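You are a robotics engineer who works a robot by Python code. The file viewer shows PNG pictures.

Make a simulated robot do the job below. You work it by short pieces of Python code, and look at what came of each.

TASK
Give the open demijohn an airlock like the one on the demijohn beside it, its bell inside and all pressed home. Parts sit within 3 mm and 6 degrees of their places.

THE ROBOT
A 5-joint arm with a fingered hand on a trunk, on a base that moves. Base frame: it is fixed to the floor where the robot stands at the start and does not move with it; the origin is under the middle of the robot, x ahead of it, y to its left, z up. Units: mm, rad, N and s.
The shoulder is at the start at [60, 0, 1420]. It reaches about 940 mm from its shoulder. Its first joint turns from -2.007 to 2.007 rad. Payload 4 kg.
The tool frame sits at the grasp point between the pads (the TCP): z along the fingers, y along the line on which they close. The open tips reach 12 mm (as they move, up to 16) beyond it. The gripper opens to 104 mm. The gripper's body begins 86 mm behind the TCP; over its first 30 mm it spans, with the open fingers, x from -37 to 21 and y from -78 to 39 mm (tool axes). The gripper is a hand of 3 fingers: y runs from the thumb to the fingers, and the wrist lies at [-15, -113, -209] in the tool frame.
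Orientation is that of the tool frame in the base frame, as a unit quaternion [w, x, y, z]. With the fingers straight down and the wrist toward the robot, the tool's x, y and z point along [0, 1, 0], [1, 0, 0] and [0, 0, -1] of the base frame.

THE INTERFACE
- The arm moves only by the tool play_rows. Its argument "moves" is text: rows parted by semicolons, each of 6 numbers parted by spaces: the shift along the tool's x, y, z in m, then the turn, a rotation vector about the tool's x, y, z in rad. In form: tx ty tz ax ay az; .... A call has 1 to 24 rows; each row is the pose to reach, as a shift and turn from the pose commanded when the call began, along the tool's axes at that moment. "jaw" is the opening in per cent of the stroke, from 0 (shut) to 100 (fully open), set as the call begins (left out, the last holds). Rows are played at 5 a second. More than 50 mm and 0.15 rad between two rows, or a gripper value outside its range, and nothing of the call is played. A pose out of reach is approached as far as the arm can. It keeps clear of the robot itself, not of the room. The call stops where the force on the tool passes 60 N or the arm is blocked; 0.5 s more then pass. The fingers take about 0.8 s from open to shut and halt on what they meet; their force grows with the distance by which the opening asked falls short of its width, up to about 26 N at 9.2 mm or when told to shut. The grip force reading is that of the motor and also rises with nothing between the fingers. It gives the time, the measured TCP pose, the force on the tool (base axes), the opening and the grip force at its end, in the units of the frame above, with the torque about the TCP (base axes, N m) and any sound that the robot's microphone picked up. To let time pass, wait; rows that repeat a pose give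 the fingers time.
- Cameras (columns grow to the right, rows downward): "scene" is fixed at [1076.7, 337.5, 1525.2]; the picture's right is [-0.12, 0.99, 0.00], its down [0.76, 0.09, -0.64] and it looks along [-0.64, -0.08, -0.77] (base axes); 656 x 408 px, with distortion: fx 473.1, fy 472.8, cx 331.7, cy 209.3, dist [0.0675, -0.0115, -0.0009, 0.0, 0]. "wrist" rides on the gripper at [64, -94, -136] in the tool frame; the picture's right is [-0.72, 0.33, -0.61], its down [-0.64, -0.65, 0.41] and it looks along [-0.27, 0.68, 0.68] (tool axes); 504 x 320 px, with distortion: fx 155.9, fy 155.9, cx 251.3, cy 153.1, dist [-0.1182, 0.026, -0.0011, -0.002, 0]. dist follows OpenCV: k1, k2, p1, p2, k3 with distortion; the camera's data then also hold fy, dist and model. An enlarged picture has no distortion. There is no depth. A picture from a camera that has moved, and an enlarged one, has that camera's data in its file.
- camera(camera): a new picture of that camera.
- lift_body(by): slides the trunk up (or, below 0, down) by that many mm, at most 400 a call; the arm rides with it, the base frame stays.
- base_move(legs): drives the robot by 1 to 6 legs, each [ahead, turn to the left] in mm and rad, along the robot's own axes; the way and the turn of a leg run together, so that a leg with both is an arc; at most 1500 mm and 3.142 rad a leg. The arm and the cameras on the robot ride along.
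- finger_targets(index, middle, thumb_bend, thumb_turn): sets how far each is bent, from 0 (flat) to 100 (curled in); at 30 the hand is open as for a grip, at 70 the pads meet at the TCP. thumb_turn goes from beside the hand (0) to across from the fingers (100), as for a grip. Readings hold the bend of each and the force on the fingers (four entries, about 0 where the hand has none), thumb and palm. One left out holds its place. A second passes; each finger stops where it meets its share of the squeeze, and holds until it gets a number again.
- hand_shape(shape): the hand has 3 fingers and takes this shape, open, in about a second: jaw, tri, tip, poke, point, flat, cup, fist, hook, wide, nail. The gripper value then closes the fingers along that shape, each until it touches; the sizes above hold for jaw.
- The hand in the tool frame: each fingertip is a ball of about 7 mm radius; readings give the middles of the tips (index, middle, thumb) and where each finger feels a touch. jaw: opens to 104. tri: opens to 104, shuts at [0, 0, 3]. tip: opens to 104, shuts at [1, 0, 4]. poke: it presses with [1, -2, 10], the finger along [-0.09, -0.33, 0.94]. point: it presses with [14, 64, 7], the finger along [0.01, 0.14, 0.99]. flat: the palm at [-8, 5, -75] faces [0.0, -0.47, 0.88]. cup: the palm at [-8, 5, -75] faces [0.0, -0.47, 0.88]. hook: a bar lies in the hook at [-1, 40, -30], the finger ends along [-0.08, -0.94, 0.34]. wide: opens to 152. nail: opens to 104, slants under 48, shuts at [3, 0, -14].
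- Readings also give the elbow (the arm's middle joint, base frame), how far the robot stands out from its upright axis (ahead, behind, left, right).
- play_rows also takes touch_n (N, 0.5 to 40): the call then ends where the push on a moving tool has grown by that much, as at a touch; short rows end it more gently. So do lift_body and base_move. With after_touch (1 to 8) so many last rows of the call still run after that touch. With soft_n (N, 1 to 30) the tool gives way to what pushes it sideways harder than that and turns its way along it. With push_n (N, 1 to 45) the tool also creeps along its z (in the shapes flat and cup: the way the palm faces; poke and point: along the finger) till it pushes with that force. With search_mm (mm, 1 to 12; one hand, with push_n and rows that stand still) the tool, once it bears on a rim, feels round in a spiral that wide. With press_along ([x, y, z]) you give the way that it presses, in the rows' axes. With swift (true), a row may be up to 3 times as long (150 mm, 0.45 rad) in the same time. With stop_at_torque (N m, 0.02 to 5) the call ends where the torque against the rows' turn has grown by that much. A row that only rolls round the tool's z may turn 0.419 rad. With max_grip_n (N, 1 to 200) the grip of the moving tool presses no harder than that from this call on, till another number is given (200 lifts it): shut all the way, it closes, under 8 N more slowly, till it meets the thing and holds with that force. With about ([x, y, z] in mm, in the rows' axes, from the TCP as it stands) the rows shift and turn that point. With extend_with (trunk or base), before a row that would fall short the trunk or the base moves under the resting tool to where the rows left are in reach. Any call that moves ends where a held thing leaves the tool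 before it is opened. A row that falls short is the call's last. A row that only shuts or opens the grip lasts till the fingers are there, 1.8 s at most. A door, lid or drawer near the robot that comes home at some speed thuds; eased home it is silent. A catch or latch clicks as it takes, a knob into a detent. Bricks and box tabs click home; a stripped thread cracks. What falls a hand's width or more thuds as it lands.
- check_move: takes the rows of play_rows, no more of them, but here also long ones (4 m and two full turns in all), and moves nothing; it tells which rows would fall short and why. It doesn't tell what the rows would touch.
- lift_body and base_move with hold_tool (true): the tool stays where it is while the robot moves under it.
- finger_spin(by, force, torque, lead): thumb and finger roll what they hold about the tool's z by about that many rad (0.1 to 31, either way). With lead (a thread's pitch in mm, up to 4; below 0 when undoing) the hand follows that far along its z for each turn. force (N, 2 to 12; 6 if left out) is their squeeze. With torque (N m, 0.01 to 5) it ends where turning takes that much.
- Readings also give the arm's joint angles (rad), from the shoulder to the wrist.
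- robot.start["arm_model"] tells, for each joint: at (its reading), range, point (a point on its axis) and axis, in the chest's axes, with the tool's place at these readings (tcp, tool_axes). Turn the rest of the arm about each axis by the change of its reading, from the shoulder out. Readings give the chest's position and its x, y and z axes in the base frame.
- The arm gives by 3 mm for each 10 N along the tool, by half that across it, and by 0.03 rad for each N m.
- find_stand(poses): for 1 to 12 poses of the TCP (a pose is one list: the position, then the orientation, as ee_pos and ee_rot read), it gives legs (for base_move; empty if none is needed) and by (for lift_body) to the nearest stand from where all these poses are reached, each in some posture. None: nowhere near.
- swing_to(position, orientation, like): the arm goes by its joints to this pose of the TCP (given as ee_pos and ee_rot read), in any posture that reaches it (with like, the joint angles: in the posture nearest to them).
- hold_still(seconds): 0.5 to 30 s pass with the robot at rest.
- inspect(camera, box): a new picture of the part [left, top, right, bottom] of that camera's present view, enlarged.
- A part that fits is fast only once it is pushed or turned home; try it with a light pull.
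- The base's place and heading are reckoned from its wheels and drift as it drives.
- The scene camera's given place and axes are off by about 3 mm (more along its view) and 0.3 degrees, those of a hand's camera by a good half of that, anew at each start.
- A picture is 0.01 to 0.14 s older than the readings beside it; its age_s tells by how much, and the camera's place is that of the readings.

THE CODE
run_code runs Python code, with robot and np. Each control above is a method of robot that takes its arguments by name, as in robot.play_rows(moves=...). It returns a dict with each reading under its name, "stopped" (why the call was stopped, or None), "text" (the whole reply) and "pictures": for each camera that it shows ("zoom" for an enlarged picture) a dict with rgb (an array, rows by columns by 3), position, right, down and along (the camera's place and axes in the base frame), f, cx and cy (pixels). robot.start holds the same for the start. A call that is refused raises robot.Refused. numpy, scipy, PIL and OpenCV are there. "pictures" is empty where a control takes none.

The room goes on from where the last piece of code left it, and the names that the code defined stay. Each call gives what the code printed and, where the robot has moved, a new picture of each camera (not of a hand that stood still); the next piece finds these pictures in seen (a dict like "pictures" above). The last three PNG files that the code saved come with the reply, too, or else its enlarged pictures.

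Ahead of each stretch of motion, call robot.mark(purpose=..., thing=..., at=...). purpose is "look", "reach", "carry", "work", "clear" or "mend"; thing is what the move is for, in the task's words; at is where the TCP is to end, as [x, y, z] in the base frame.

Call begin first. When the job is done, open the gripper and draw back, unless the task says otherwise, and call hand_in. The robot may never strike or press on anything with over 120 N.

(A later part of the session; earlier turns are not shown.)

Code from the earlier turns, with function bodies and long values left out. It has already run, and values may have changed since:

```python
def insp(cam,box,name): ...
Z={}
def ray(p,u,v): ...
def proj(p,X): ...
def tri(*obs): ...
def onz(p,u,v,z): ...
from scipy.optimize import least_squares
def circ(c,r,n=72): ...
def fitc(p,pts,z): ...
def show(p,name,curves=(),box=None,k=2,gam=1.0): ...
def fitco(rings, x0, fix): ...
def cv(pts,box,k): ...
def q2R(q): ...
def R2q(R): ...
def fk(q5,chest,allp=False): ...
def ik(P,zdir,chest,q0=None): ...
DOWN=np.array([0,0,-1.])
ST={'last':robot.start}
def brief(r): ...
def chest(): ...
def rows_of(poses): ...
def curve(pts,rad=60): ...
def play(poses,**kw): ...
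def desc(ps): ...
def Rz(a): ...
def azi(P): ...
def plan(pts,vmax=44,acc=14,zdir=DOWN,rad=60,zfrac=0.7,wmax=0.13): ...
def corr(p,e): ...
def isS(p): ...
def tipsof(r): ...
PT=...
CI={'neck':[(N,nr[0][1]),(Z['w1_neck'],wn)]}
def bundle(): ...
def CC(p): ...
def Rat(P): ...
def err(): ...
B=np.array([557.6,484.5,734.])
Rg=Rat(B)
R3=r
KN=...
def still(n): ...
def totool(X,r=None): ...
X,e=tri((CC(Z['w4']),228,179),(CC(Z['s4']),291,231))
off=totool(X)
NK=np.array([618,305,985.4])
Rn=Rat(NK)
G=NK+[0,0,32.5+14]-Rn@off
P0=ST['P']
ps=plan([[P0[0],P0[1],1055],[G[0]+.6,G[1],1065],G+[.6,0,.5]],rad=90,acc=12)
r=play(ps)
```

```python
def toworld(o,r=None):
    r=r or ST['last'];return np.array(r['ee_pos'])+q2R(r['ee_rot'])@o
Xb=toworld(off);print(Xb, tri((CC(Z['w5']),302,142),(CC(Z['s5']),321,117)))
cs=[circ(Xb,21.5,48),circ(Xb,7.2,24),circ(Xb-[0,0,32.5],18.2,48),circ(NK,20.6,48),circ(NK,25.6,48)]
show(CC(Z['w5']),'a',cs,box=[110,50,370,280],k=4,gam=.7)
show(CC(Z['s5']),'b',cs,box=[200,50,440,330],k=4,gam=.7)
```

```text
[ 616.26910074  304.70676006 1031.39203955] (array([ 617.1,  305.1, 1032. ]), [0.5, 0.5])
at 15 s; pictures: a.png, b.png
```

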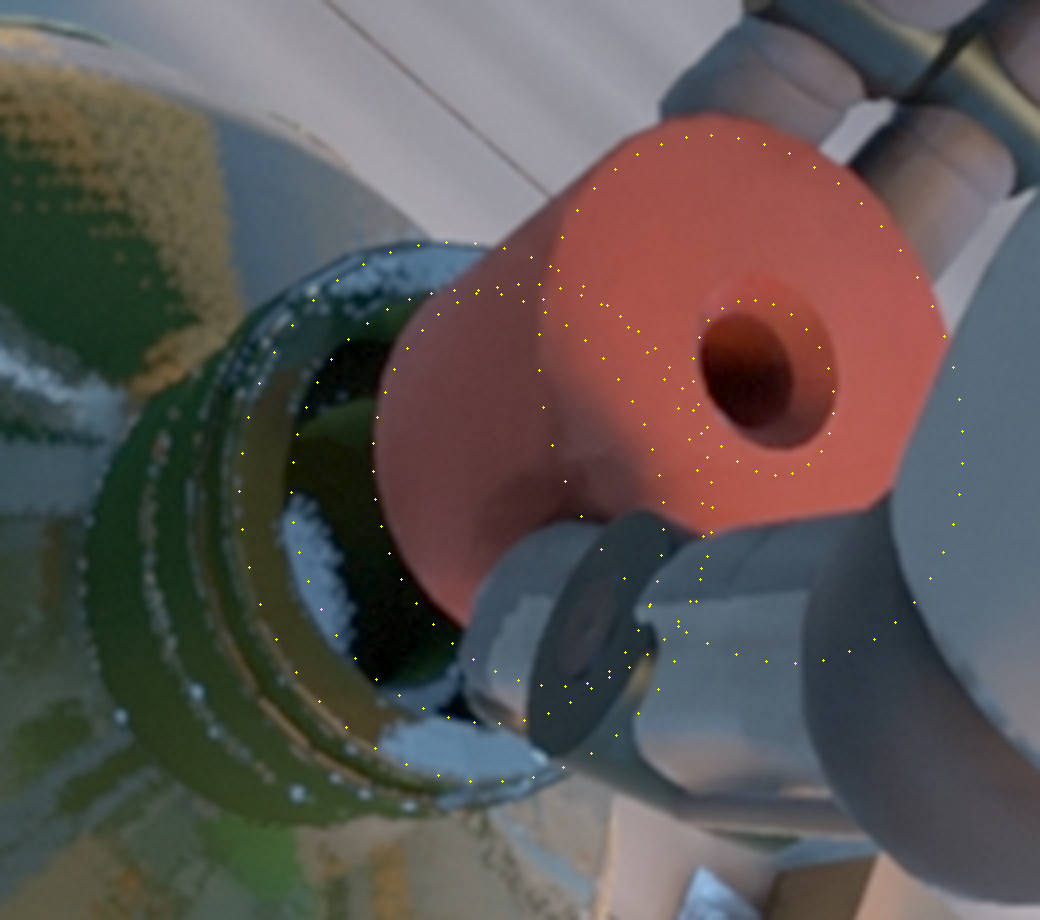

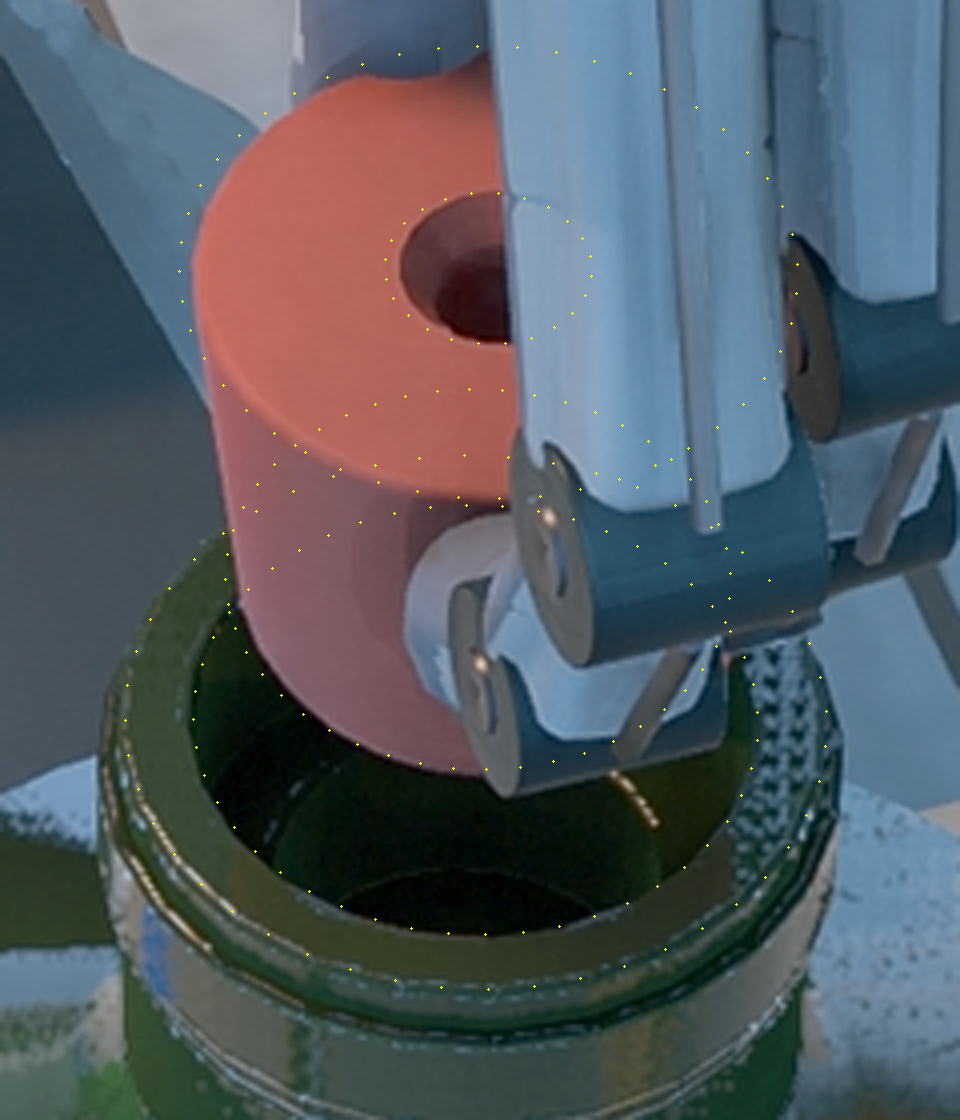

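```python
def onplane(p,u,v,c,n):
    o,d=ray(p,u,v);return o+d*((c-o)@n)/(d@n)
def fitpose(rings,c0,prior=None):
    # rings: (pic,pts,depth below top,radius); returns top centre, up axis
    def res(a):
        n=np.array([a[3],a[4],1.]);n/=np.linalg.norm(n);out=[]
        for p,pts,h,rad in rings:
            c=a[:3]-n*h
            out+=[np.linalg.norm(onplane(p,u,v,c,n)-c)-rad for u,v in pts]
        return np.array(out)
    s=least_squares(res,[*c0,0,0]);n=np.array([s.x[3],s.x[4],1.]);n/=np.linalg.norm(n)
    print('top',s.x[:3].round(1),'axis',n.round(3),'tilt',np.degrees(np.arccos(n[2])).round(1),'rms',np.std(s.fun).round(2))
    return s.x[:3],n
w,sc=CC(Z['w5']),CC(Z['s5']);bw=[110,50];bs=[200,50]
c,n=fitpose([(w,cv([(705,115),(790,135),(870,200),(930,290),(620,148),(560,225),(540,320),(560,410)],bw,4),0,21.5),
(w,cv([(755,272),(815,305),(838,380),(820,432),(785,449),(735,425),(702,370),(705,305)],bw,4),0,7.25),
(w,cv([(440,290),(395,345),(375,440),(388,525),(425,590),(462,624)],bw,4),32.5,18.2),
(sc,cv([(335,85),(260,132),(208,200),(193,280),(215,360),(280,430),(380,483),(480,502)],bs,4),0,21.5),
(sc,cv([(495,191),(440,206),(400,265),(420,315),(485,343)],bs,4),0,7.25),
(sc,cv([(243,605),(270,675),(330,730),(400,764),(470,775)],bs,4),32.5,18.2)],Xb)
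print('in tool',totool(c),q2R(r['ee_rot']).T@n)
CI['neck'].append((Z['w5'],cv([(400,300),(340,340),(298,400),(283,480),(290,560),(325,640),(380,692),(440,718)],bw,4)))
PT['tube'].append((Z['w5'],376.5,302.5))
s=bundle()
```

```text
top [ 617.2  306.1 1032.1] axis [0.009 0.002 1.   ] tilt 0.5 rms 0.35
in tool [-0.8419742  -0.16976442 -3.47259075] [-0.00226042  0.01323041 -0.99990992]
bung [557.7 484.2 734.8] [0.2, 0.2, 0.7, 0.7]
bell [433.7 574.5 753.1] [0.2, 0.4, 0.4]
tube [812.8 119.2 787. ] [0.3, 0.1, 0.4]
b1 [794.9 157.  706.6] [0.2, 0.2]
b2 [829.9  80.5 706. ] [0.1, 0.1]
s1 [777.4 135.6 741.3] [0.1, 0.1]
s2 [822.9 156.  742.2] [0.2, 0.2]
s3 [802.3  81.2 741.7] [0.4, 0.4]
p1 [780.5 160.8 702.1] [0.0, 0.0]
p2 [801.4 170.5 703.1] [0.1, 0.1]
corner [ 584.6 -105.9  700.5] [0.5, 0.5]
known [ 0.6  0.8 -0.4]
known [ 0.5 -0.1 -0.4]
known [-0.1  0.3  0.1]
known [ 0.3  0.4 -0.1]
known [-0.2 -0.   0.1]
known [-0.2  0.   0.1]
known [-0. -0. -0.]
known [0.2 0.3 0.3]
neck [617.7 305.1 985.4  20.8] 0.4
neck [617.7 305.1 985.4  20.8] 0.9
neck [617.7 305.1 985.4  20.8] 0.6
es [ 0.5  0.1 -2.8  0.6 -4.6  2.8] ew [ 0.1 -1.6  0.6  0.5  0.1  0.5]
at 15 s; pictures: none, as the robot has not moved
```

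```python
NK=np.array([617.7,305.1,985.4])
P0=ST['P']+[0.7,-0.8,0]
ps=[(P0-[0,0,d],Rat(P0)) for d in (3,8,13,18,22,25,28,30,32,34)]
r=play(ps,touch_n=8)
Z['w6']=insp('wrist',[185,145,285,235],'w6')
Z['s6']=insp('scene',[310,170,390,240],'s6')
```

```text
t 17.1 stop None | pos [617.5, 305.6, 998.5] cmd [620.  306.4 995.6] z [ 0.005  0.001 -1.   ] F [-2.0, -0.3, 5.0] M [0.01, 0.03, 0.02] open 30.4 grip 26.3 
   tips [[6.0, 22.3, 3.8], [-11.2, 22.8, 3.5], [-0.4, -25.4, 2.6]] ff [15.5, 8.7, 0.0, 0.0, 23.9, 0.0] chest [0.2, -0.2, 1178.8]
   > touch: [[4.0, 18.3, 2.9], [-9.8, 19.1, 3.2], [-0.2, -21.7, 2.9]]
   > joints allow a turn about the tool's z of: [0.0, 0.0]
   > heard: snap
w6 (319, 504, 3) {'position': array([ 504. ,  320.7, 1133.4]), 'right': array([ 0.6161, -0.4898,  0.6168]), 'down': array([-0.2831, -0.8685, -0.407 ]), 'along': array([ 0.7351,  0.0762, -0.6738]), 'f': 524.6, 'cx': 310.1, 'cy': 27.5, 'age_s': 0.045}
s6 (412, 656, 3) {'position': array([1076.7,  337.5, 1525.2]), 'right': array([-0.118,  0.993,  0.   ]), 'down': array([ 0.7629,  0.0906, -0.6401]), 'along': array([-0.6357, -0.0755, -0.7683]), 'f': 2781.6, 'cx': 220.6, 'cy': 230.8, 'age_s': 0.041}
at 17 s; pictures: scene, wrist, w6.png, s6.png
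```

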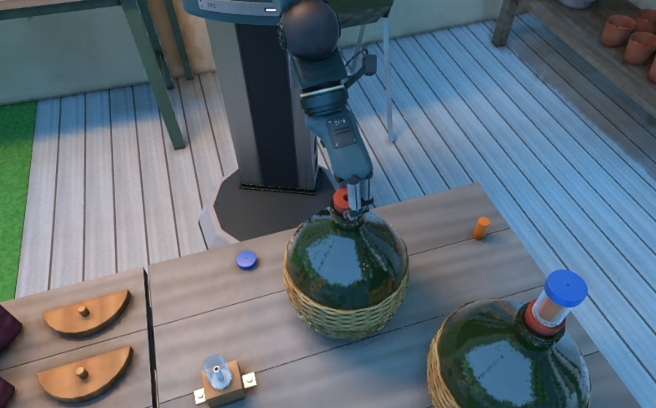

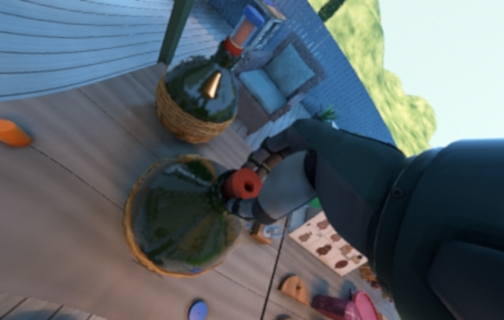

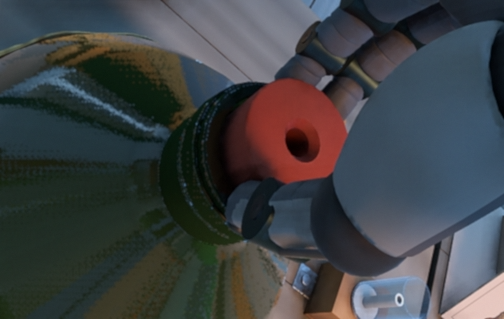

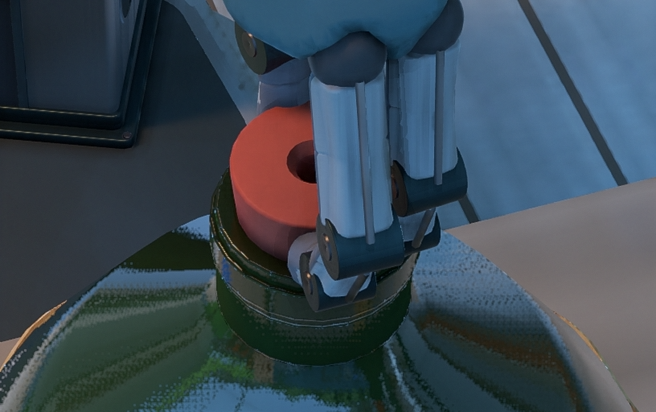

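```python
robot.mark(purpose='work',thing='bung',at=[617.5,305.6,996.5])
r=play(still(6),push_n=20)
Z['w7']=insp('wrist',[185,145,285,235],'w7')
Z['s7']=insp('scene',[310,170,390,240],'s7')
print(tri((CC(Z['w7']),302,142),(CC(Z['s7']),309,162)))
```

```text
t 18.4 stop None | pos [618.3, 305.9, 996.4] cmd [618.3 305.9 996.4] z [ 0.012  0.009 -1.   ] F [-2.7, 1.4, 19.6] M [0.05, 0.0, -0.01] open 30.9 grip 26.2 
   tips [[5.5, 20.9, 3.8], [-11.6, 21.7, 2.7], [-0.4, -25.4, 2.6]] ff [21.9, 9.9, 0.0, 0.0, 27.2, 0.0] chest [-0.9, 0.4, 1180.8]
   > mean force: [-2.99, 0.86, 15.61]
   > touch: [[5.2, 18.9, 5.3], [-8.7, 18.6, 5.3], [0.8, -21.9, 2.9]]
   > joints allow a turn about the tool's z of: [0.0, 0.0]
w7 (319, 504, 3) {'position': array([ 503.1,  319.9, 1129.9]), 'right': array([ 0.6127, -0.4922,  0.6183]), 'down': array([-0.2782, -0.8666, -0.4142]), 'along': array([ 0.7397,  0.0819, -0.668 ]), 'f': 524.6, 'cx': 310.1, 'cy': 27.5, 'age_s': 0.024}
s7 (412, 656, 3) {'position': array([1076.7,  337.5, 1525.2]), 'right': array([-0.118,  0.993,  0.   ]), 'down': array([ 0.7629,  0.0906, -0.6401]), 'along': array([-0.6357, -0.0755, -0.7683]), 'f': 2781.6, 'cx': 220.6, 'cy': 230.8, 'age_s': 0.054}
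(array([ 617.5,  303.5, 1000.3]), [0.9, 0.9])
at 18 s; pictures: scene, wrist, w7.png, s7.png
```

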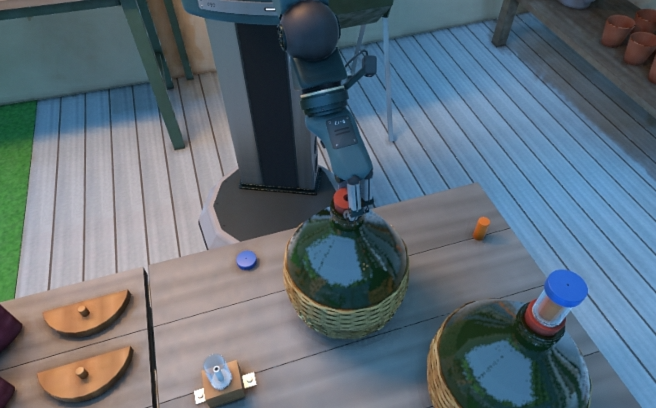

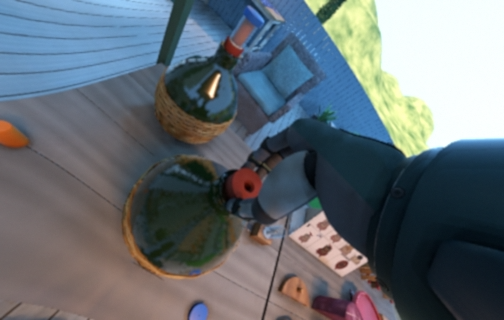

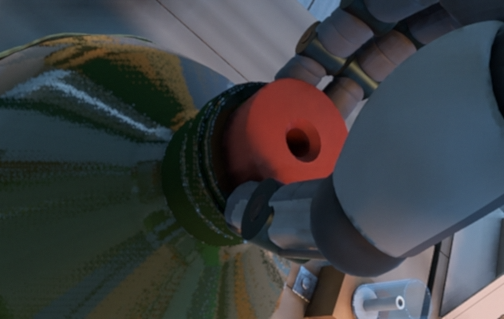

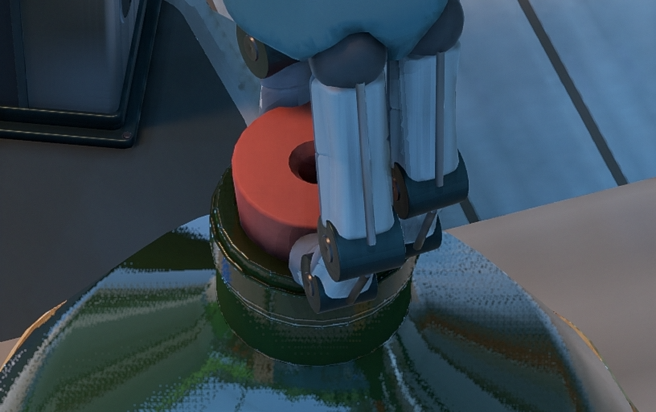

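```python
P0=ST['P'].copy();Rc=ST['R'].copy()
ps=[(P0+[0,0,d],Rc) for d in (3,6,8,8,8)]
r=play(ps)
Z['s8']=insp('scene',[310,170,390,240],'s8')
cs=[circ(NK+[0,0,15.2],21.5,48),circ(NK+[0,0,15.2],7.25,24),circ(NK,20.6,48),circ(NK,25.6,48)]
show(CC(Z['s8']),'b',cs,box=[190,80,440,330],k=4,gam=.7)
```

```text
t 19.5 stop None | pos [618.2, 305.8, 996.8] cmd [ 618.3  305.9 1004.4] z [ 0.008  0.002 -1.   ] F [-0.9, 1.5, 5.8] M [-0.03, 0.04, -0.01] open 30.5 grip 25.8 
   tips [[5.5, 20.9, 3.8], [-12.0, 21.8, 3.7], [-0.4, -25.4, 2.6]] ff [17.2, 9.4, 0.1, 0.0, 25.6, 0.0] chest [-0.1, -0.6, 1178.8]
   > mean force: [-1.34, 1.96, 5.49]
   > touch: [[3.8, 18.0, 3.0], [-9.2, 17.2, 3.3], [-0.8, -21.7, 2.7]]
   > joints allow a turn about the tool's z of: [0.0, 0.0]
s8 (412, 656, 3) {'position': array([1076.7,  337.5, 1525.2]), 'right': array([-0.118,  0.993,  0.   ]), 'down': array([ 0.7629,  0.0906, -0.6401]), 'along': array([-0.6357, -0.0755, -0.7683]), 'f': 2781.6, 'cx': 220.6, 'cy': 230.8, 'age_s': 0.085}
at 20 s; pictures: scene, wrist, s8.png, b.png
```

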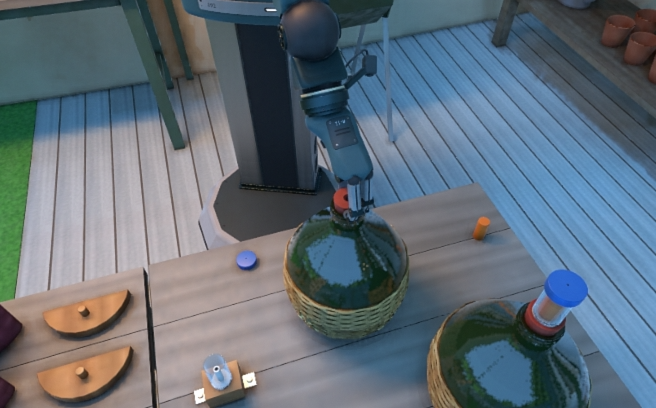

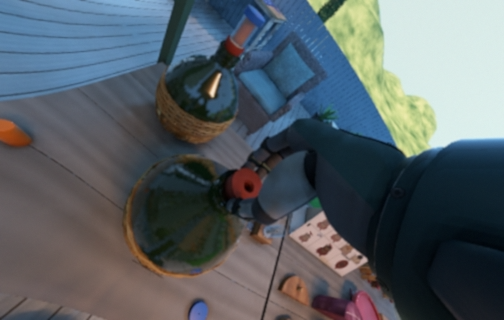

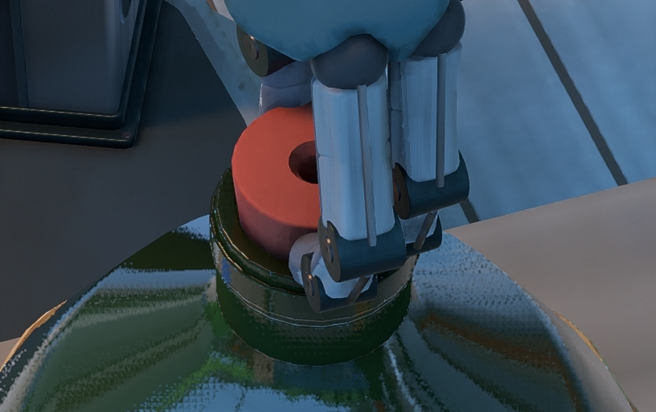

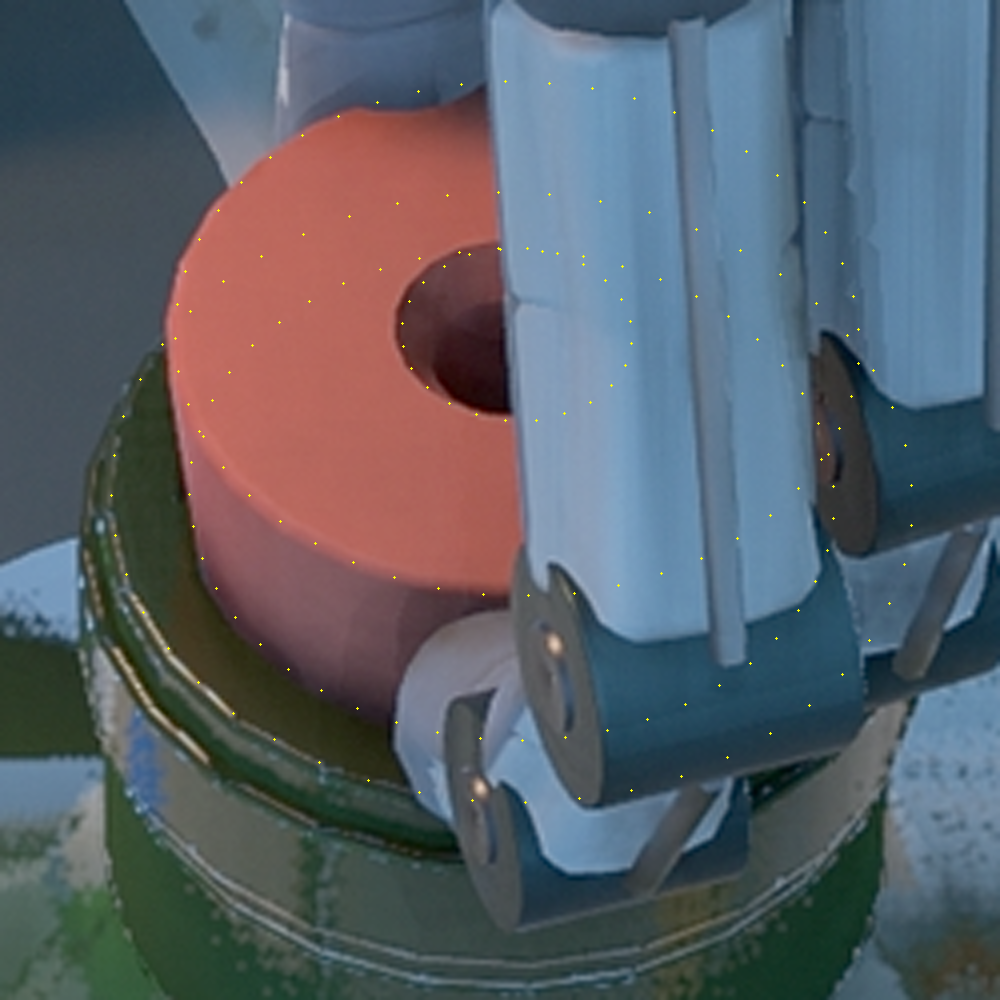

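```python
ST['P']=np.array([619.0,305.2,993.7]);P0=ST['P'].copy()
ps=[(P0+[0,0,d],ST['R']) for d in (3,6,6,6)]
r=play(ps)
```

```text
t 20.4 stop None | pos [617.6, 305.7, 997.8] cmd [619.  305.2 999.7] z [ 0.002 -0.001 -1.   ] F [-0.8, 2.6, -2.6] M [0.0, -0.02, 0.03] open 30.2 grip 26.2 
   tips [[5.5, 20.9, 3.8], [-12.0, 21.8, 3.7], [-0.4, -25.4, 2.6]] ff [16.8, 9.2, 0.0, 0.0, 24.0, 0.0] chest [-1.2, -0.3, 1179.8]
   > mean force: [-0.76, 2.13, -3.07]
   > touch: [[3.8, 18.3, 3.5], [-10.4, 17.8, 2.8], [-0.3, -21.8, 3.1]]
   > joints allow a turn about the tool's z of: [0.0, 0.0]
at 20 s; pictures: scene, wrist
```

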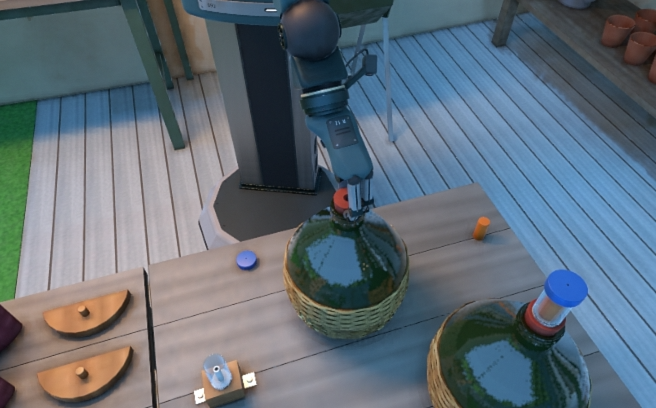

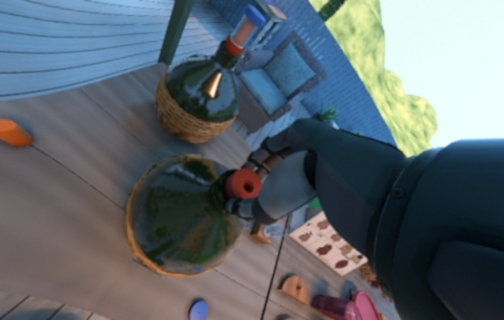

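```python
bp=CC(Z['body'])
body=fitco([(bp,[(268,92),(305,104),(328,140),(320,180),(235,213),(207,193),(197,163),(205,130),(232,102)],'zt','r'),
 (bp,[(244,255),(255,283),(297,304),(335,292),(360,263),(367,230)],'z0','r')],dict(x=811,y=121,zt=800,r=19,z0=741.7),dict(z0=741.7))
robot.mark(purpose='clear',thing='bung',at=[619,305,1040])
r=play(still(1),jaw=58)
Z['w9']=insp('wrist',[185,145,285,235],'w9')
Z['s9']=insp('scene',[310,170,390,240],'s9')
R9=r
robot.mark(purpose='reach',thing='airlock body',at=[812,122,785])
ST['P']=np.array(r['ee_pos'])+[1,0,.5];ST['R']=q2R(r['ee_rot'])
P0=ST['P']
ps=plan([[P0[0],P0[1],1065],[790,142,1030],[812.5,122,900],[812.5,122,850]],rad=60,acc=12)
desc(ps)
r=play(ps)
Z['w10']=insp('wrist',[185,155,275,235],'w10')
Z['s10']=insp('scene',[170,310,270,408],'s10')
```

```text
{'x': 812.22, 'y': 118.59, 'zt': 805.27, 'r': 17.04, 'z0': 741.7} rms 0.36
t 21.6 stop None | pos [618.9, 304.3, 999.0] cmd [619.  305.2 999.7] z [ 0.004 -0.    -1.   ] F [-0.7, 0.5, 1.4] M [0.0, -0.02, 0.01] open 61.3 grip 0.1 
   tips [[5.8, 36.7, 4.0], [-11.9, 37.4, 4.3], [0.4, -39.5, 2.3]] ff [0.0, 0.0, 0.0, 0.0, 0.0, 0.0] chest [-1.4, -0.7, 1179.9]
   > mean force: [-0.04, 0.96, -0.9]
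   > joints allow a turn about the tool's z of: [0.0, 0.0]
w9 (319, 504, 3) {'position': array([ 505.9,  319.8, 1134.5]), 'right': array([ 0.6174, -0.4886,  0.6164]), 'down': array([-0.2828, -0.8691, -0.4057]), 'along': array([ 0.734 ,  0.0763, -0.6748]), 'f': 524.6, 'cx': 310.1, 'cy': 27.5, 'age_s': 0.049}
s9 (412, 656, 3) {'position': array([1076.7,  337.5, 1525.2]), 'right': array([-0.118,  0.993,  0.   ]), 'down': array([ 0.7629,  0.0906, -0.6401]), 'along': array([-0.6357, -0.0755, -0.7683]), 'f': 2781.6, 'cx': 220.6, 'cy': 230.8, 'age_s': 0.045}
[ 619.9  304.3 1006.4] 6.9 0.002
[ 621.3  303.  1024.7] 18.4 0.003
[ 632.2  292.6 1049.7] 29.2 0.022
[ 661.   265.1 1056.5] 40.4 0.057
[ 691.2  236.3 1050.3] 42.2 0.057
[ 721.4  207.5 1044.1] 42.2 0.054
[ 751.5  178.7 1037.8] 42.2 0.051
[ 779.2  152.5 1020.7] 41.8 0.044
[796.7 136.1 986.6] 41.7 0.026
[804.5 129.1 945.8] 42.1 0.011
[809.8 124.4 905. ] 41.4 0.007
[812.  122.4 875.3] 29.9 0.003
[812.5 122.  856.9] 18.4 0.001
[812.5 122.  850. ] 6.9 0.0
t 24.8 stop None | pos [809.9, 123.4, 849.4] cmd [812.5 122.  850. ] z [-0.001 -0.004 -1.   ] F [-0.6, 0.3, -0.4] M [0.02, 0.0, 0.03] open 61.3 grip 0.1 
   tips [[5.8, 36.7, 4.0], [-11.9, 37.4, 4.3], [0.4, -39.5, 2.3]] ff [0.0, 0.0, 0.0, 0.1, 0.1, 0.0] chest [-1.3, -0.7, 1179.9]
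   > joints allow a turn about the tool's z of: [0.0, 0.0]
w10 (319, 504, 3) {'position': array([708.1, 173.5, 986. ]), 'right': array([ 0.4282, -0.6629,  0.6141]), 'down': array([-0.5539, -0.7295, -0.4012]), 'along': array([ 0.714 , -0.1685, -0.6796]), 'f': 587.2, 'cx': 336.8, 'cy': -7.3, 'age_s': 0.04}
s10 (412, 656, 3) {'position': array([1076.7,  337.5, 1525.2]), 'right': array([-0.118,  0.993,  0.   ]), 'down': array([ 0.7629,  0.0906, -0.6401]), 'along': array([-0.6357, -0.0755, -0.7683]), 'f': 2012.5, 'cx': 798.1, 'cy': -424.8, 'age_s': 0.103}
at 25 s; pictures: scene, wrist, s9.png, w10.png, s10.png
```

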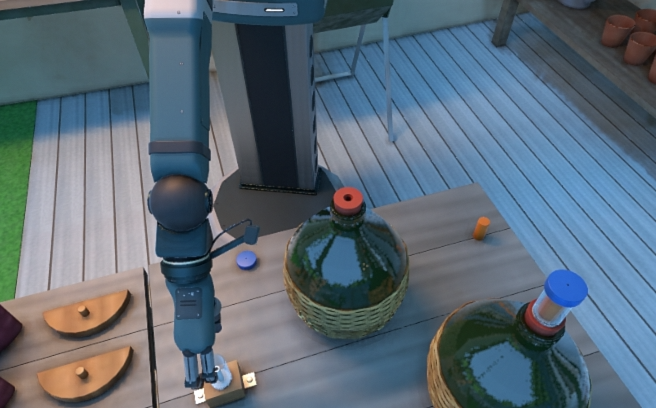

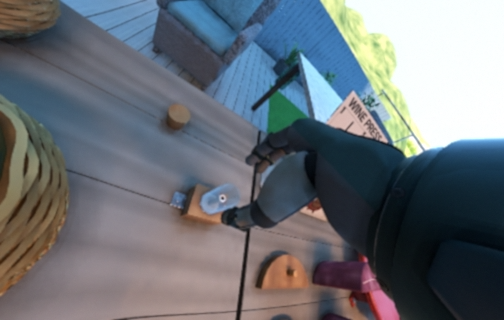

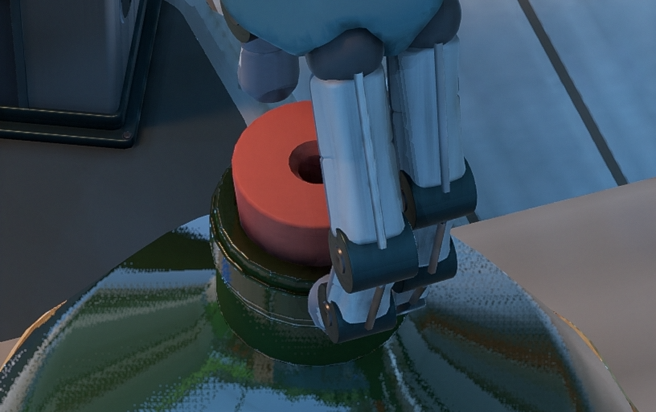

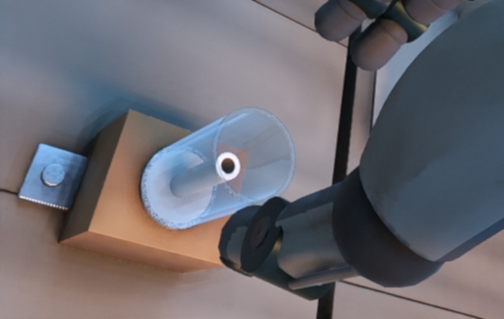

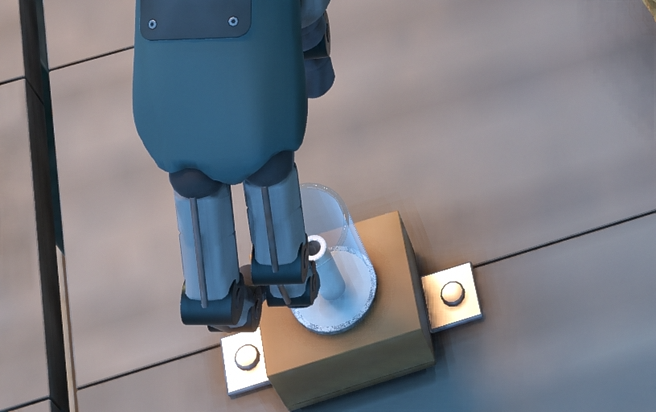

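```python
PT['tube'].append((Z['w10'],228,165.5));PT['b1'].append((Z['w10'],53,174));PT['s1'].append((Z['w10'],59,242.5));PT['s2'].append((Z['w10'],130,109))
Z['s11']=insp('scene',[315,178,385,228],'s11')
s=bundle()
print(onz(CC(Z['w10']),228,165.5,787))
show(Z['w9'],'a',box=[150,50,380,260],k=4,gam=.7)
```

```text
s11 (412, 656, 3) {'position': array([1076.7,  337.5, 1525.2]), 'right': array([-0.118,  0.993,  0.   ]), 'down': array([ 0.7629,  0.0906, -0.6401]), 'along': array([-0.6357, -0.0755, -0.7683]), 'f': 3894.1, 'cx': 177.3, 'cy': 257.6, 'age_s': 0.103}
bung [557.3 484.1 735.3] [0.2, 0.3, 0.7, 0.6]
bell [433.3 574.7 752.8] [0.3, 0.6, 0.4]
tube [811.1 119.3 788.3] [0.7, 0.6, 1.1, 1.3]
b1 [793.3 156.8 708. ] [0.6, 0.9, 1.3]
b2 [827.1  80.7 707.3] [0.1, 0.1]
s1 [772.3 136.6 741.4] [2.6, 2.4, 4.3]
s2 [821.1 155.7 743.7] [0.8, 0.7, 1.3]
s3 [799.6  81.5 742.9] [0.4, 0.4]
p1 [778.2 160.8 703.3] [0.0, 0.0]
p2 [799.1 170.5 704.2] [0.1, 0.1]
corner [ 582.  -104.4  702.3] [0.9, 0.9]
known [ 1.   0.6 -0.6]
known [ 0.9  0.1 -0.5]
known [-0.2 -0.   0.3]
known [0.2 0.6 0.1]
known [ 0.4 -0.1 -0.3]
known [ 0.3  0.3 -0.1]
known [ 0.  -0.1 -0. ]
known [0.2 0.2 0.2]
neck [617.3 305.4 986.   20.7] 0.5
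neck [617.3 305.4 986.   20.7] 0.9
neck [617.3 305.4 986.   20.7] 0.6
es [-0.3 -0.2  0.4  1.3 -2.7  6.4] ew [ 0.4 -1.8  0.5  0.1 -1.   0.4]
[812.67217163 117.68553832 787.        ]
at 25 s; pictures: s11.png, a.png
```

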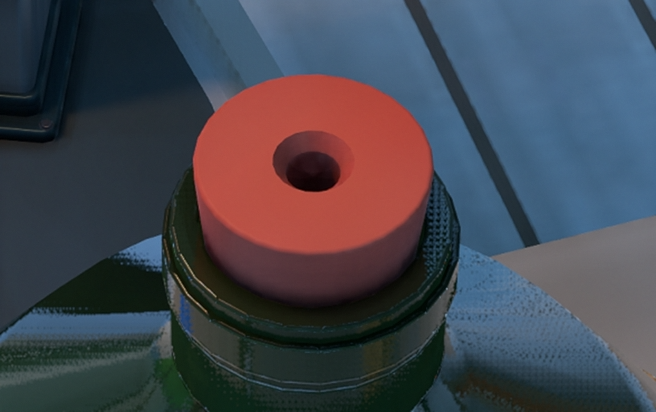

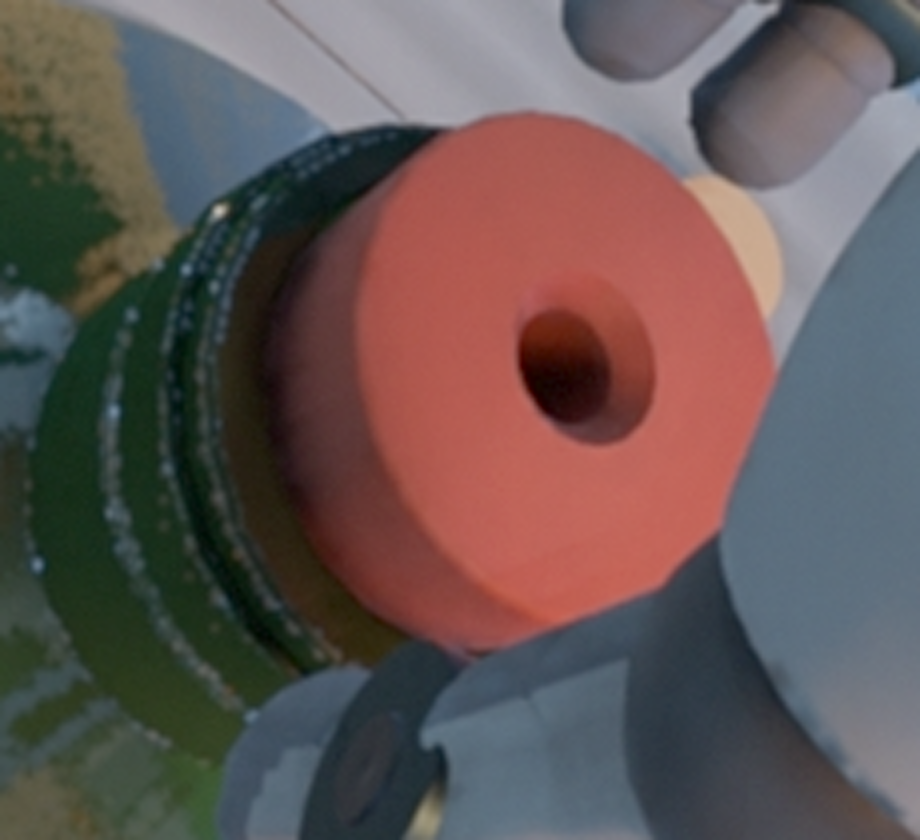

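```python
PT['s1'].pop()
PT['bore']=[(Z['s11'],313.5,161),(Z['w9'],296.1,138.9)]
s=bundle()
w=CC(Z['w10'])
print(onz(w,228,165.5,787))
print(fitc(w,[(140,185),(147,163),(165,147),(145,208),(160,224),(180,229)],741.7))
print(fitc(w,[(255,107),(278,118),(293,145),(295,170),(285,193),(235,112)],805.5))
```

```text
bung [557.7 484.1 734.6] [0.2, 0.2, 0.6, 0.6]
bell [433.7 574.5 753. ] [0.2, 0.5, 0.5]
tube [812.5 118.1 787.2] [0.3, 0.2, 0.7, 0.4]
b1 [794.7 156.1 706.9] [0.1, 0.2, 0.1]
b2 [829.6  79.5 706.3] [0.1, 0.1]
s1 [777.1 134.7 741.6] [0.1, 0.1]
s2 [822.7 154.9 742.5] [0.3, 0.1, 0.2]
s3 [801.9  80.3 742. ] [0.4, 0.4]
p1 [780.3 159.8 702.4] [0.0, 0.0]
p2 [801.3 169.6 703.4] [0.1, 0.1]
corner [ 583.9 -106.3  701.2] [0.1, 0.1]
bore [ 618.5  304.9 1002.6] [0.1, 0.1]
known [ 0.7  0.9 -0.4]
known [ 0.4 -0.  -0.3]
known [ 0.1  0.  -0.1]
known [ 0.3  0.2 -0.2]
known [-0.2  0.2  0.1]
known [-0.4  0.2  0.3]
known [0.1 0.  0.1]
known [0.3 0.3 0.4]
neck [617.3 304.9 985.5  20.8] 0.4
neck [617.3 304.9 985.5  20.8] 0.8
neck [617.3 304.9 985.5  20.8] 0.5
es [ 0.3 -0.3 -3.8  0.6 -4.7  4.7] ew [-0.3 -1.8  0.4 -0.8  1.6  1.1]
[812.48933196 117.67283419 787.        ]
(array([814.24, 116.65,  17.45]), 0.04)
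(array([813.15, 117.  ,  16.96]), 0.23)
at 25 s; pictures: none, as the robot has not moved
```

```python
A=np.array([812.8,117.6,784.5]);Rg=Rat(A)
G=A+Rg@np.array([1.8,0.3,0]);e=err();print(G,e)
ps=plan([G-e*[.8,.8,1]+[0,0,35],G-e*[.8,.8,1]],vmax=22,acc=8,rad=20)
r=play(ps)
print('axis in tool',totool(A))
if np.linalg.norm(totool(A)[:2]-[-1.8,-.3])<2.0:
    r=play(still(1),jaw=0,max_grip_n=20)
Z['w12']=insp('wrist',[185,140,285,230],'w12')
Z['s12']=insp('scene',[170,330,270,408],'s12')
```

```text
[812.85340526 119.42404712 784.5       ] [-2.6  1.4 -0.6]
t 26.4 stop None | pos [812.1, 120.2, 782.7] cmd [814.9 118.3 785.1] z [-0.006 -0.    -1.   ] F [0.4, -1.1, 0.2] M [0.0, 0.0, 0.03] open 61.3 grip 0.0 
   tips [[5.8, 36.7, 4.0], [-11.9, 37.4, 4.3], [0.4, -39.5, 2.3]] ff [0.1, 0.0, 0.0, 0.0, 0.0, 0.1] chest [-1.2, -0.8, 1179.9]
   > joints allow a turn about the tool's z of: [0.0, 0.0]
axis in tool [-2.67063288  0.32745355 -1.8029127 ]
t 28.5 stop None | pos [812.1, 120.3, 782.9] cmd [814.9 118.3 785.1] z [-0.003 -0.    -1.   ] F [0.0, -0.8, -1.2] M [-0.01, 0.01, 0.03] open 23.9 grip 15.6 
   tips [[5.9, 19.2, 4.1], [-11.8, 19.9, 4.0], [0.0, -22.3, 2.8]] ff [8.9, 4.9, 0.0, 0.0, 13.2, 0.0] chest [-1.3, -0.8, 1179.9]
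   > mean force: [0.17, 0.24, -0.03]
   > touch: [[3.5, 14.4, 4.4], [-10.0, 14.8, 3.9], [0.6, -16.8, 3.5]]
   > joints allow a turn about the tool's z of: [0.0, 0.0]
w12 (319, 504, 3) {'position': array([709.3, 171.6, 919.3]), 'right': array([ 0.4226, -0.6687,  0.6118]), 'down': array([-0.5603, -0.7233, -0.4036]), 'along': array([ 0.7124, -0.1722, -0.6803]), 'f': 527.2, 'cx': 310.2, 'cy': 45.0, 'age_s': 0.03}
s12 (412, 656, 3) {'position': array([1076.7,  337.5, 1525.2]), 'right': array([-0.118,  0.993,  0.   ]), 'down': array([ 0.7629,  0.0906, -0.6401]), 'along': array([-0.6357, -0.0755, -0.7683]), 'f': 2526.2, 'cx': 917.5, 'cy': -638.3, 'age_s': 0.06}
at 29 s; pictures: scene, wrist, w12.png, s12.png
```

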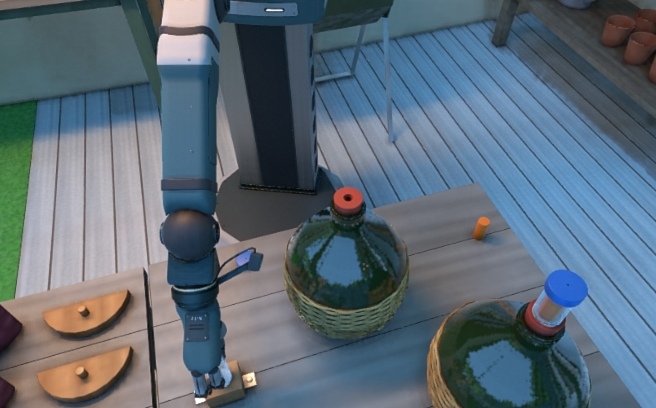

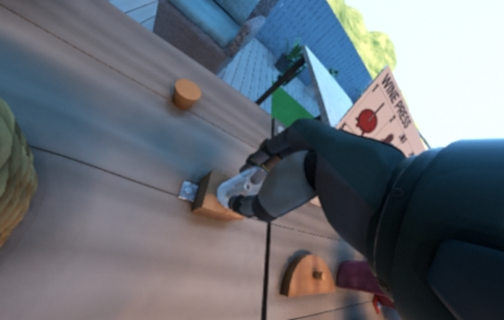

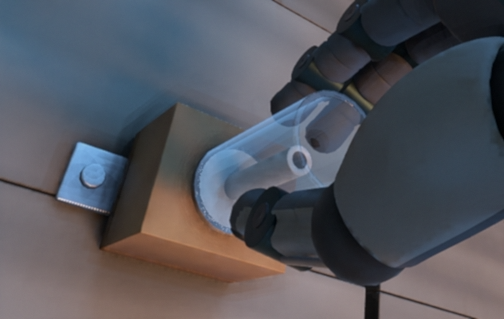

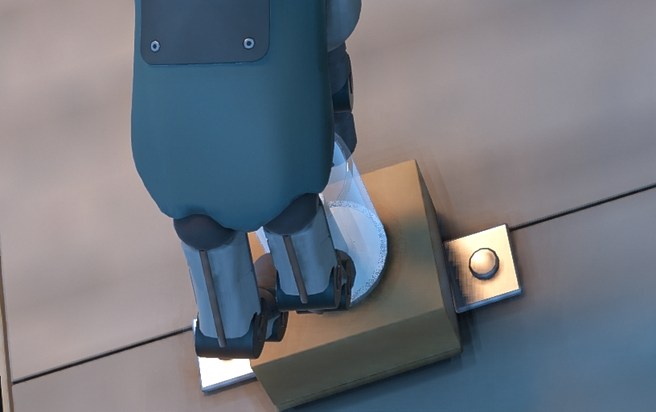

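```python
BORE=np.array([618.2,304.9,1002.0])
offb=np.array([-2.0,-0.5,0])
Rn=Rat(BORE);G=BORE+[0,0,41+41+10]-Rn@offb
robot.mark(purpose='carry',thing='airlock body',at=(G-[0,0,51]).round(1).tolist())
P0=ST['P']
ps=plan([[P0[0],P0[1],1085],[G[0]+20,G[1]-19,1122],G+[1.5,0,0.7]],rad=110,acc=9)
desc(ps)
r=play(ps)
Z['w13']=insp('wrist',[170,145,280,235],'w13')
Z['s13']=insp('scene',[305,120,395,220],'s13')
```

```text
[814.9 118.3 790.1] 5.0 0.0
[814.9 118.3 803.5] 13.4 0.0
[814.9 118.3 825.2] 21.7 0.0
[814.9 118.3 855.2] 30.0 0.0
[814.9 118.3 893.6] 38.4 0.0
[814.9 118.3 934.4] 40.8 0.0
[814.9 118.3 975.2] 40.8 0.0
[ 811.7  121.4 1015.7] 40.7 0.005
[ 800.   132.6 1052.9] 40.6 0.017
[ 778.9  152.7 1081. ] 40.5 0.032
[ 751.9  178.6 1096.9] 40.6 0.043
[ 723.   206.3 1104.2] 40.8 0.048
[ 693.8  234.3 1109.6] 40.8 0.052
[ 666.2  260.9 1112.1] 38.4 0.052
[ 644.6  281.7 1110.6] 30.0 0.042
[ 629.7  296.4 1105.2] 21.6 0.03
[ 621.7  304.4 1098.2] 13.3 0.017
[ 619.2  306.9 1094.7] 5.0 0.005
t 32.6 stop None | pos [616.7, 308.9, 1094.5] cmd [ 619.2  306.9 1094.7] z [-0.005 -0.001 -1.   ] F [0.7, -0.2, 0.0] M [-0.03, -0.01, 0.0] open 24.5 grip 19.5 
   tips [[7.4, 17.0, 3.9], [-11.6, 18.0, 4.5], [-0.3, -21.8, 3.3]] ff [11.1, 5.9, 0.1, 0.1, 17.8, 0.1] chest [-1.2, -0.7, 1179.9]
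   > touch: [[5.3, 14.5, 4.5], [-8.7, 13.6, 3.2], [1.2, -17.4, 3.0]]
   > joints allow a turn about the tool's z of: [0.0, 0.0]
w13 (319, 504, 3) {'position': array([ 504.3,  322.2, 1231.2]), 'right': array([ 0.6232, -0.4878,  0.6112]), 'down': array([-0.2858, -0.8696, -0.4027]), 'along': array([ 0.7279,  0.0762, -0.6815]), 'f': 518.7, 'cx': 346.1, 'cy': 27.6, 'age_s': 0.052}
s13 (412, 656, 3) {'position': array([1076.7,  337.5, 1525.2]), 'right': array([-0.118,  0.993,  0.   ]), 'down': array([ 0.7629,  0.0906, -0.6401]), 'along': array([-0.6357, -0.0755, -0.7683]), 'f': 1950.2, 'cx': 252.5, 'cy': 367.3, 'age_s': 0.082}
at 33 s; pictures: scene, wrist, w13.png, s13.png
```

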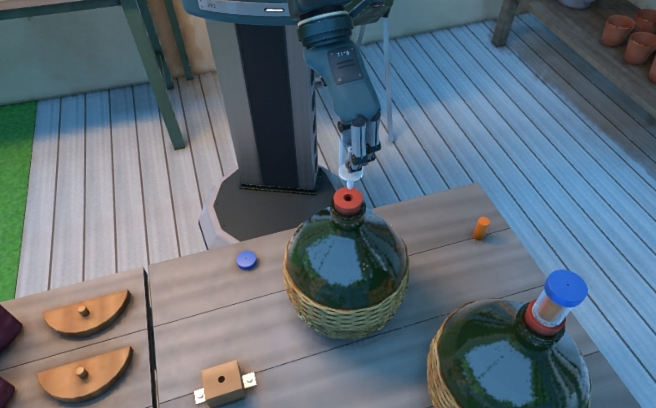

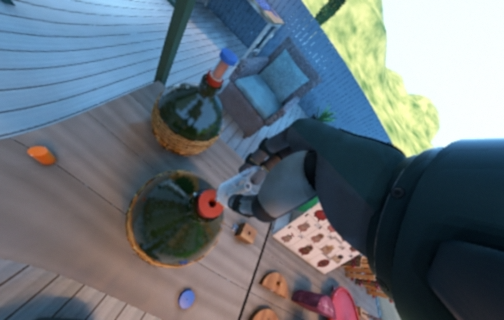

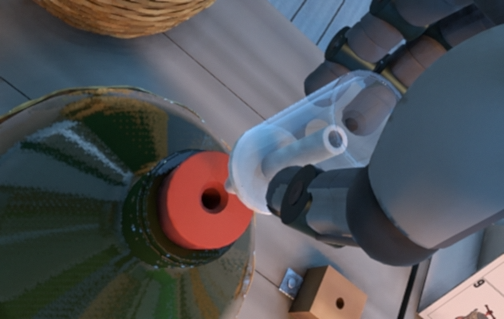

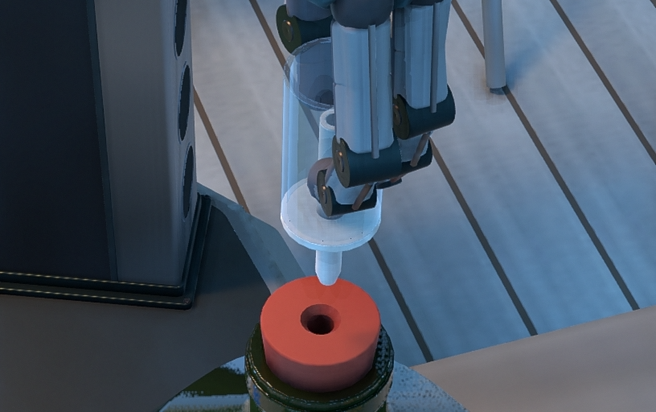

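```python
Z['w14']=insp('wrist',[195,160,270,215],'w14')
Z['s14']=insp('scene',[325,140,375,205],'s14')
show(Z['w14'],'a',k=2.5,gam=.8)
show(Z['s14'],'b',box=[200,0,460,412],k=3,gam=.9)
```

```text
w14 (319, 504, 3) {'position': array([ 504.3,  322.2, 1231.2]), 'right': array([ 0.6232, -0.4878,  0.6112]), 'down': array([-0.2858, -0.8696, -0.4027]), 'along': array([ 0.7279,  0.0762, -0.6815]), 'f': 869.2, 'cx': 360.7, 'cy': -38.5, 'age_s': 0.052}
s14 (412, 656, 3) {'position': array([1076.7,  337.5, 1525.2]), 'right': array([-0.118,  0.993,  0.   ]), 'down': array([ 0.7629,  0.0906, -0.6401]), 'along': array([-0.6357, -0.0755, -0.7683]), 'f': 3001.1, 'cx': 211.8, 'cy': 438.8, 'age_s': 0.082}
at 33 s; pictures: s14.png, a.png, b.png
```

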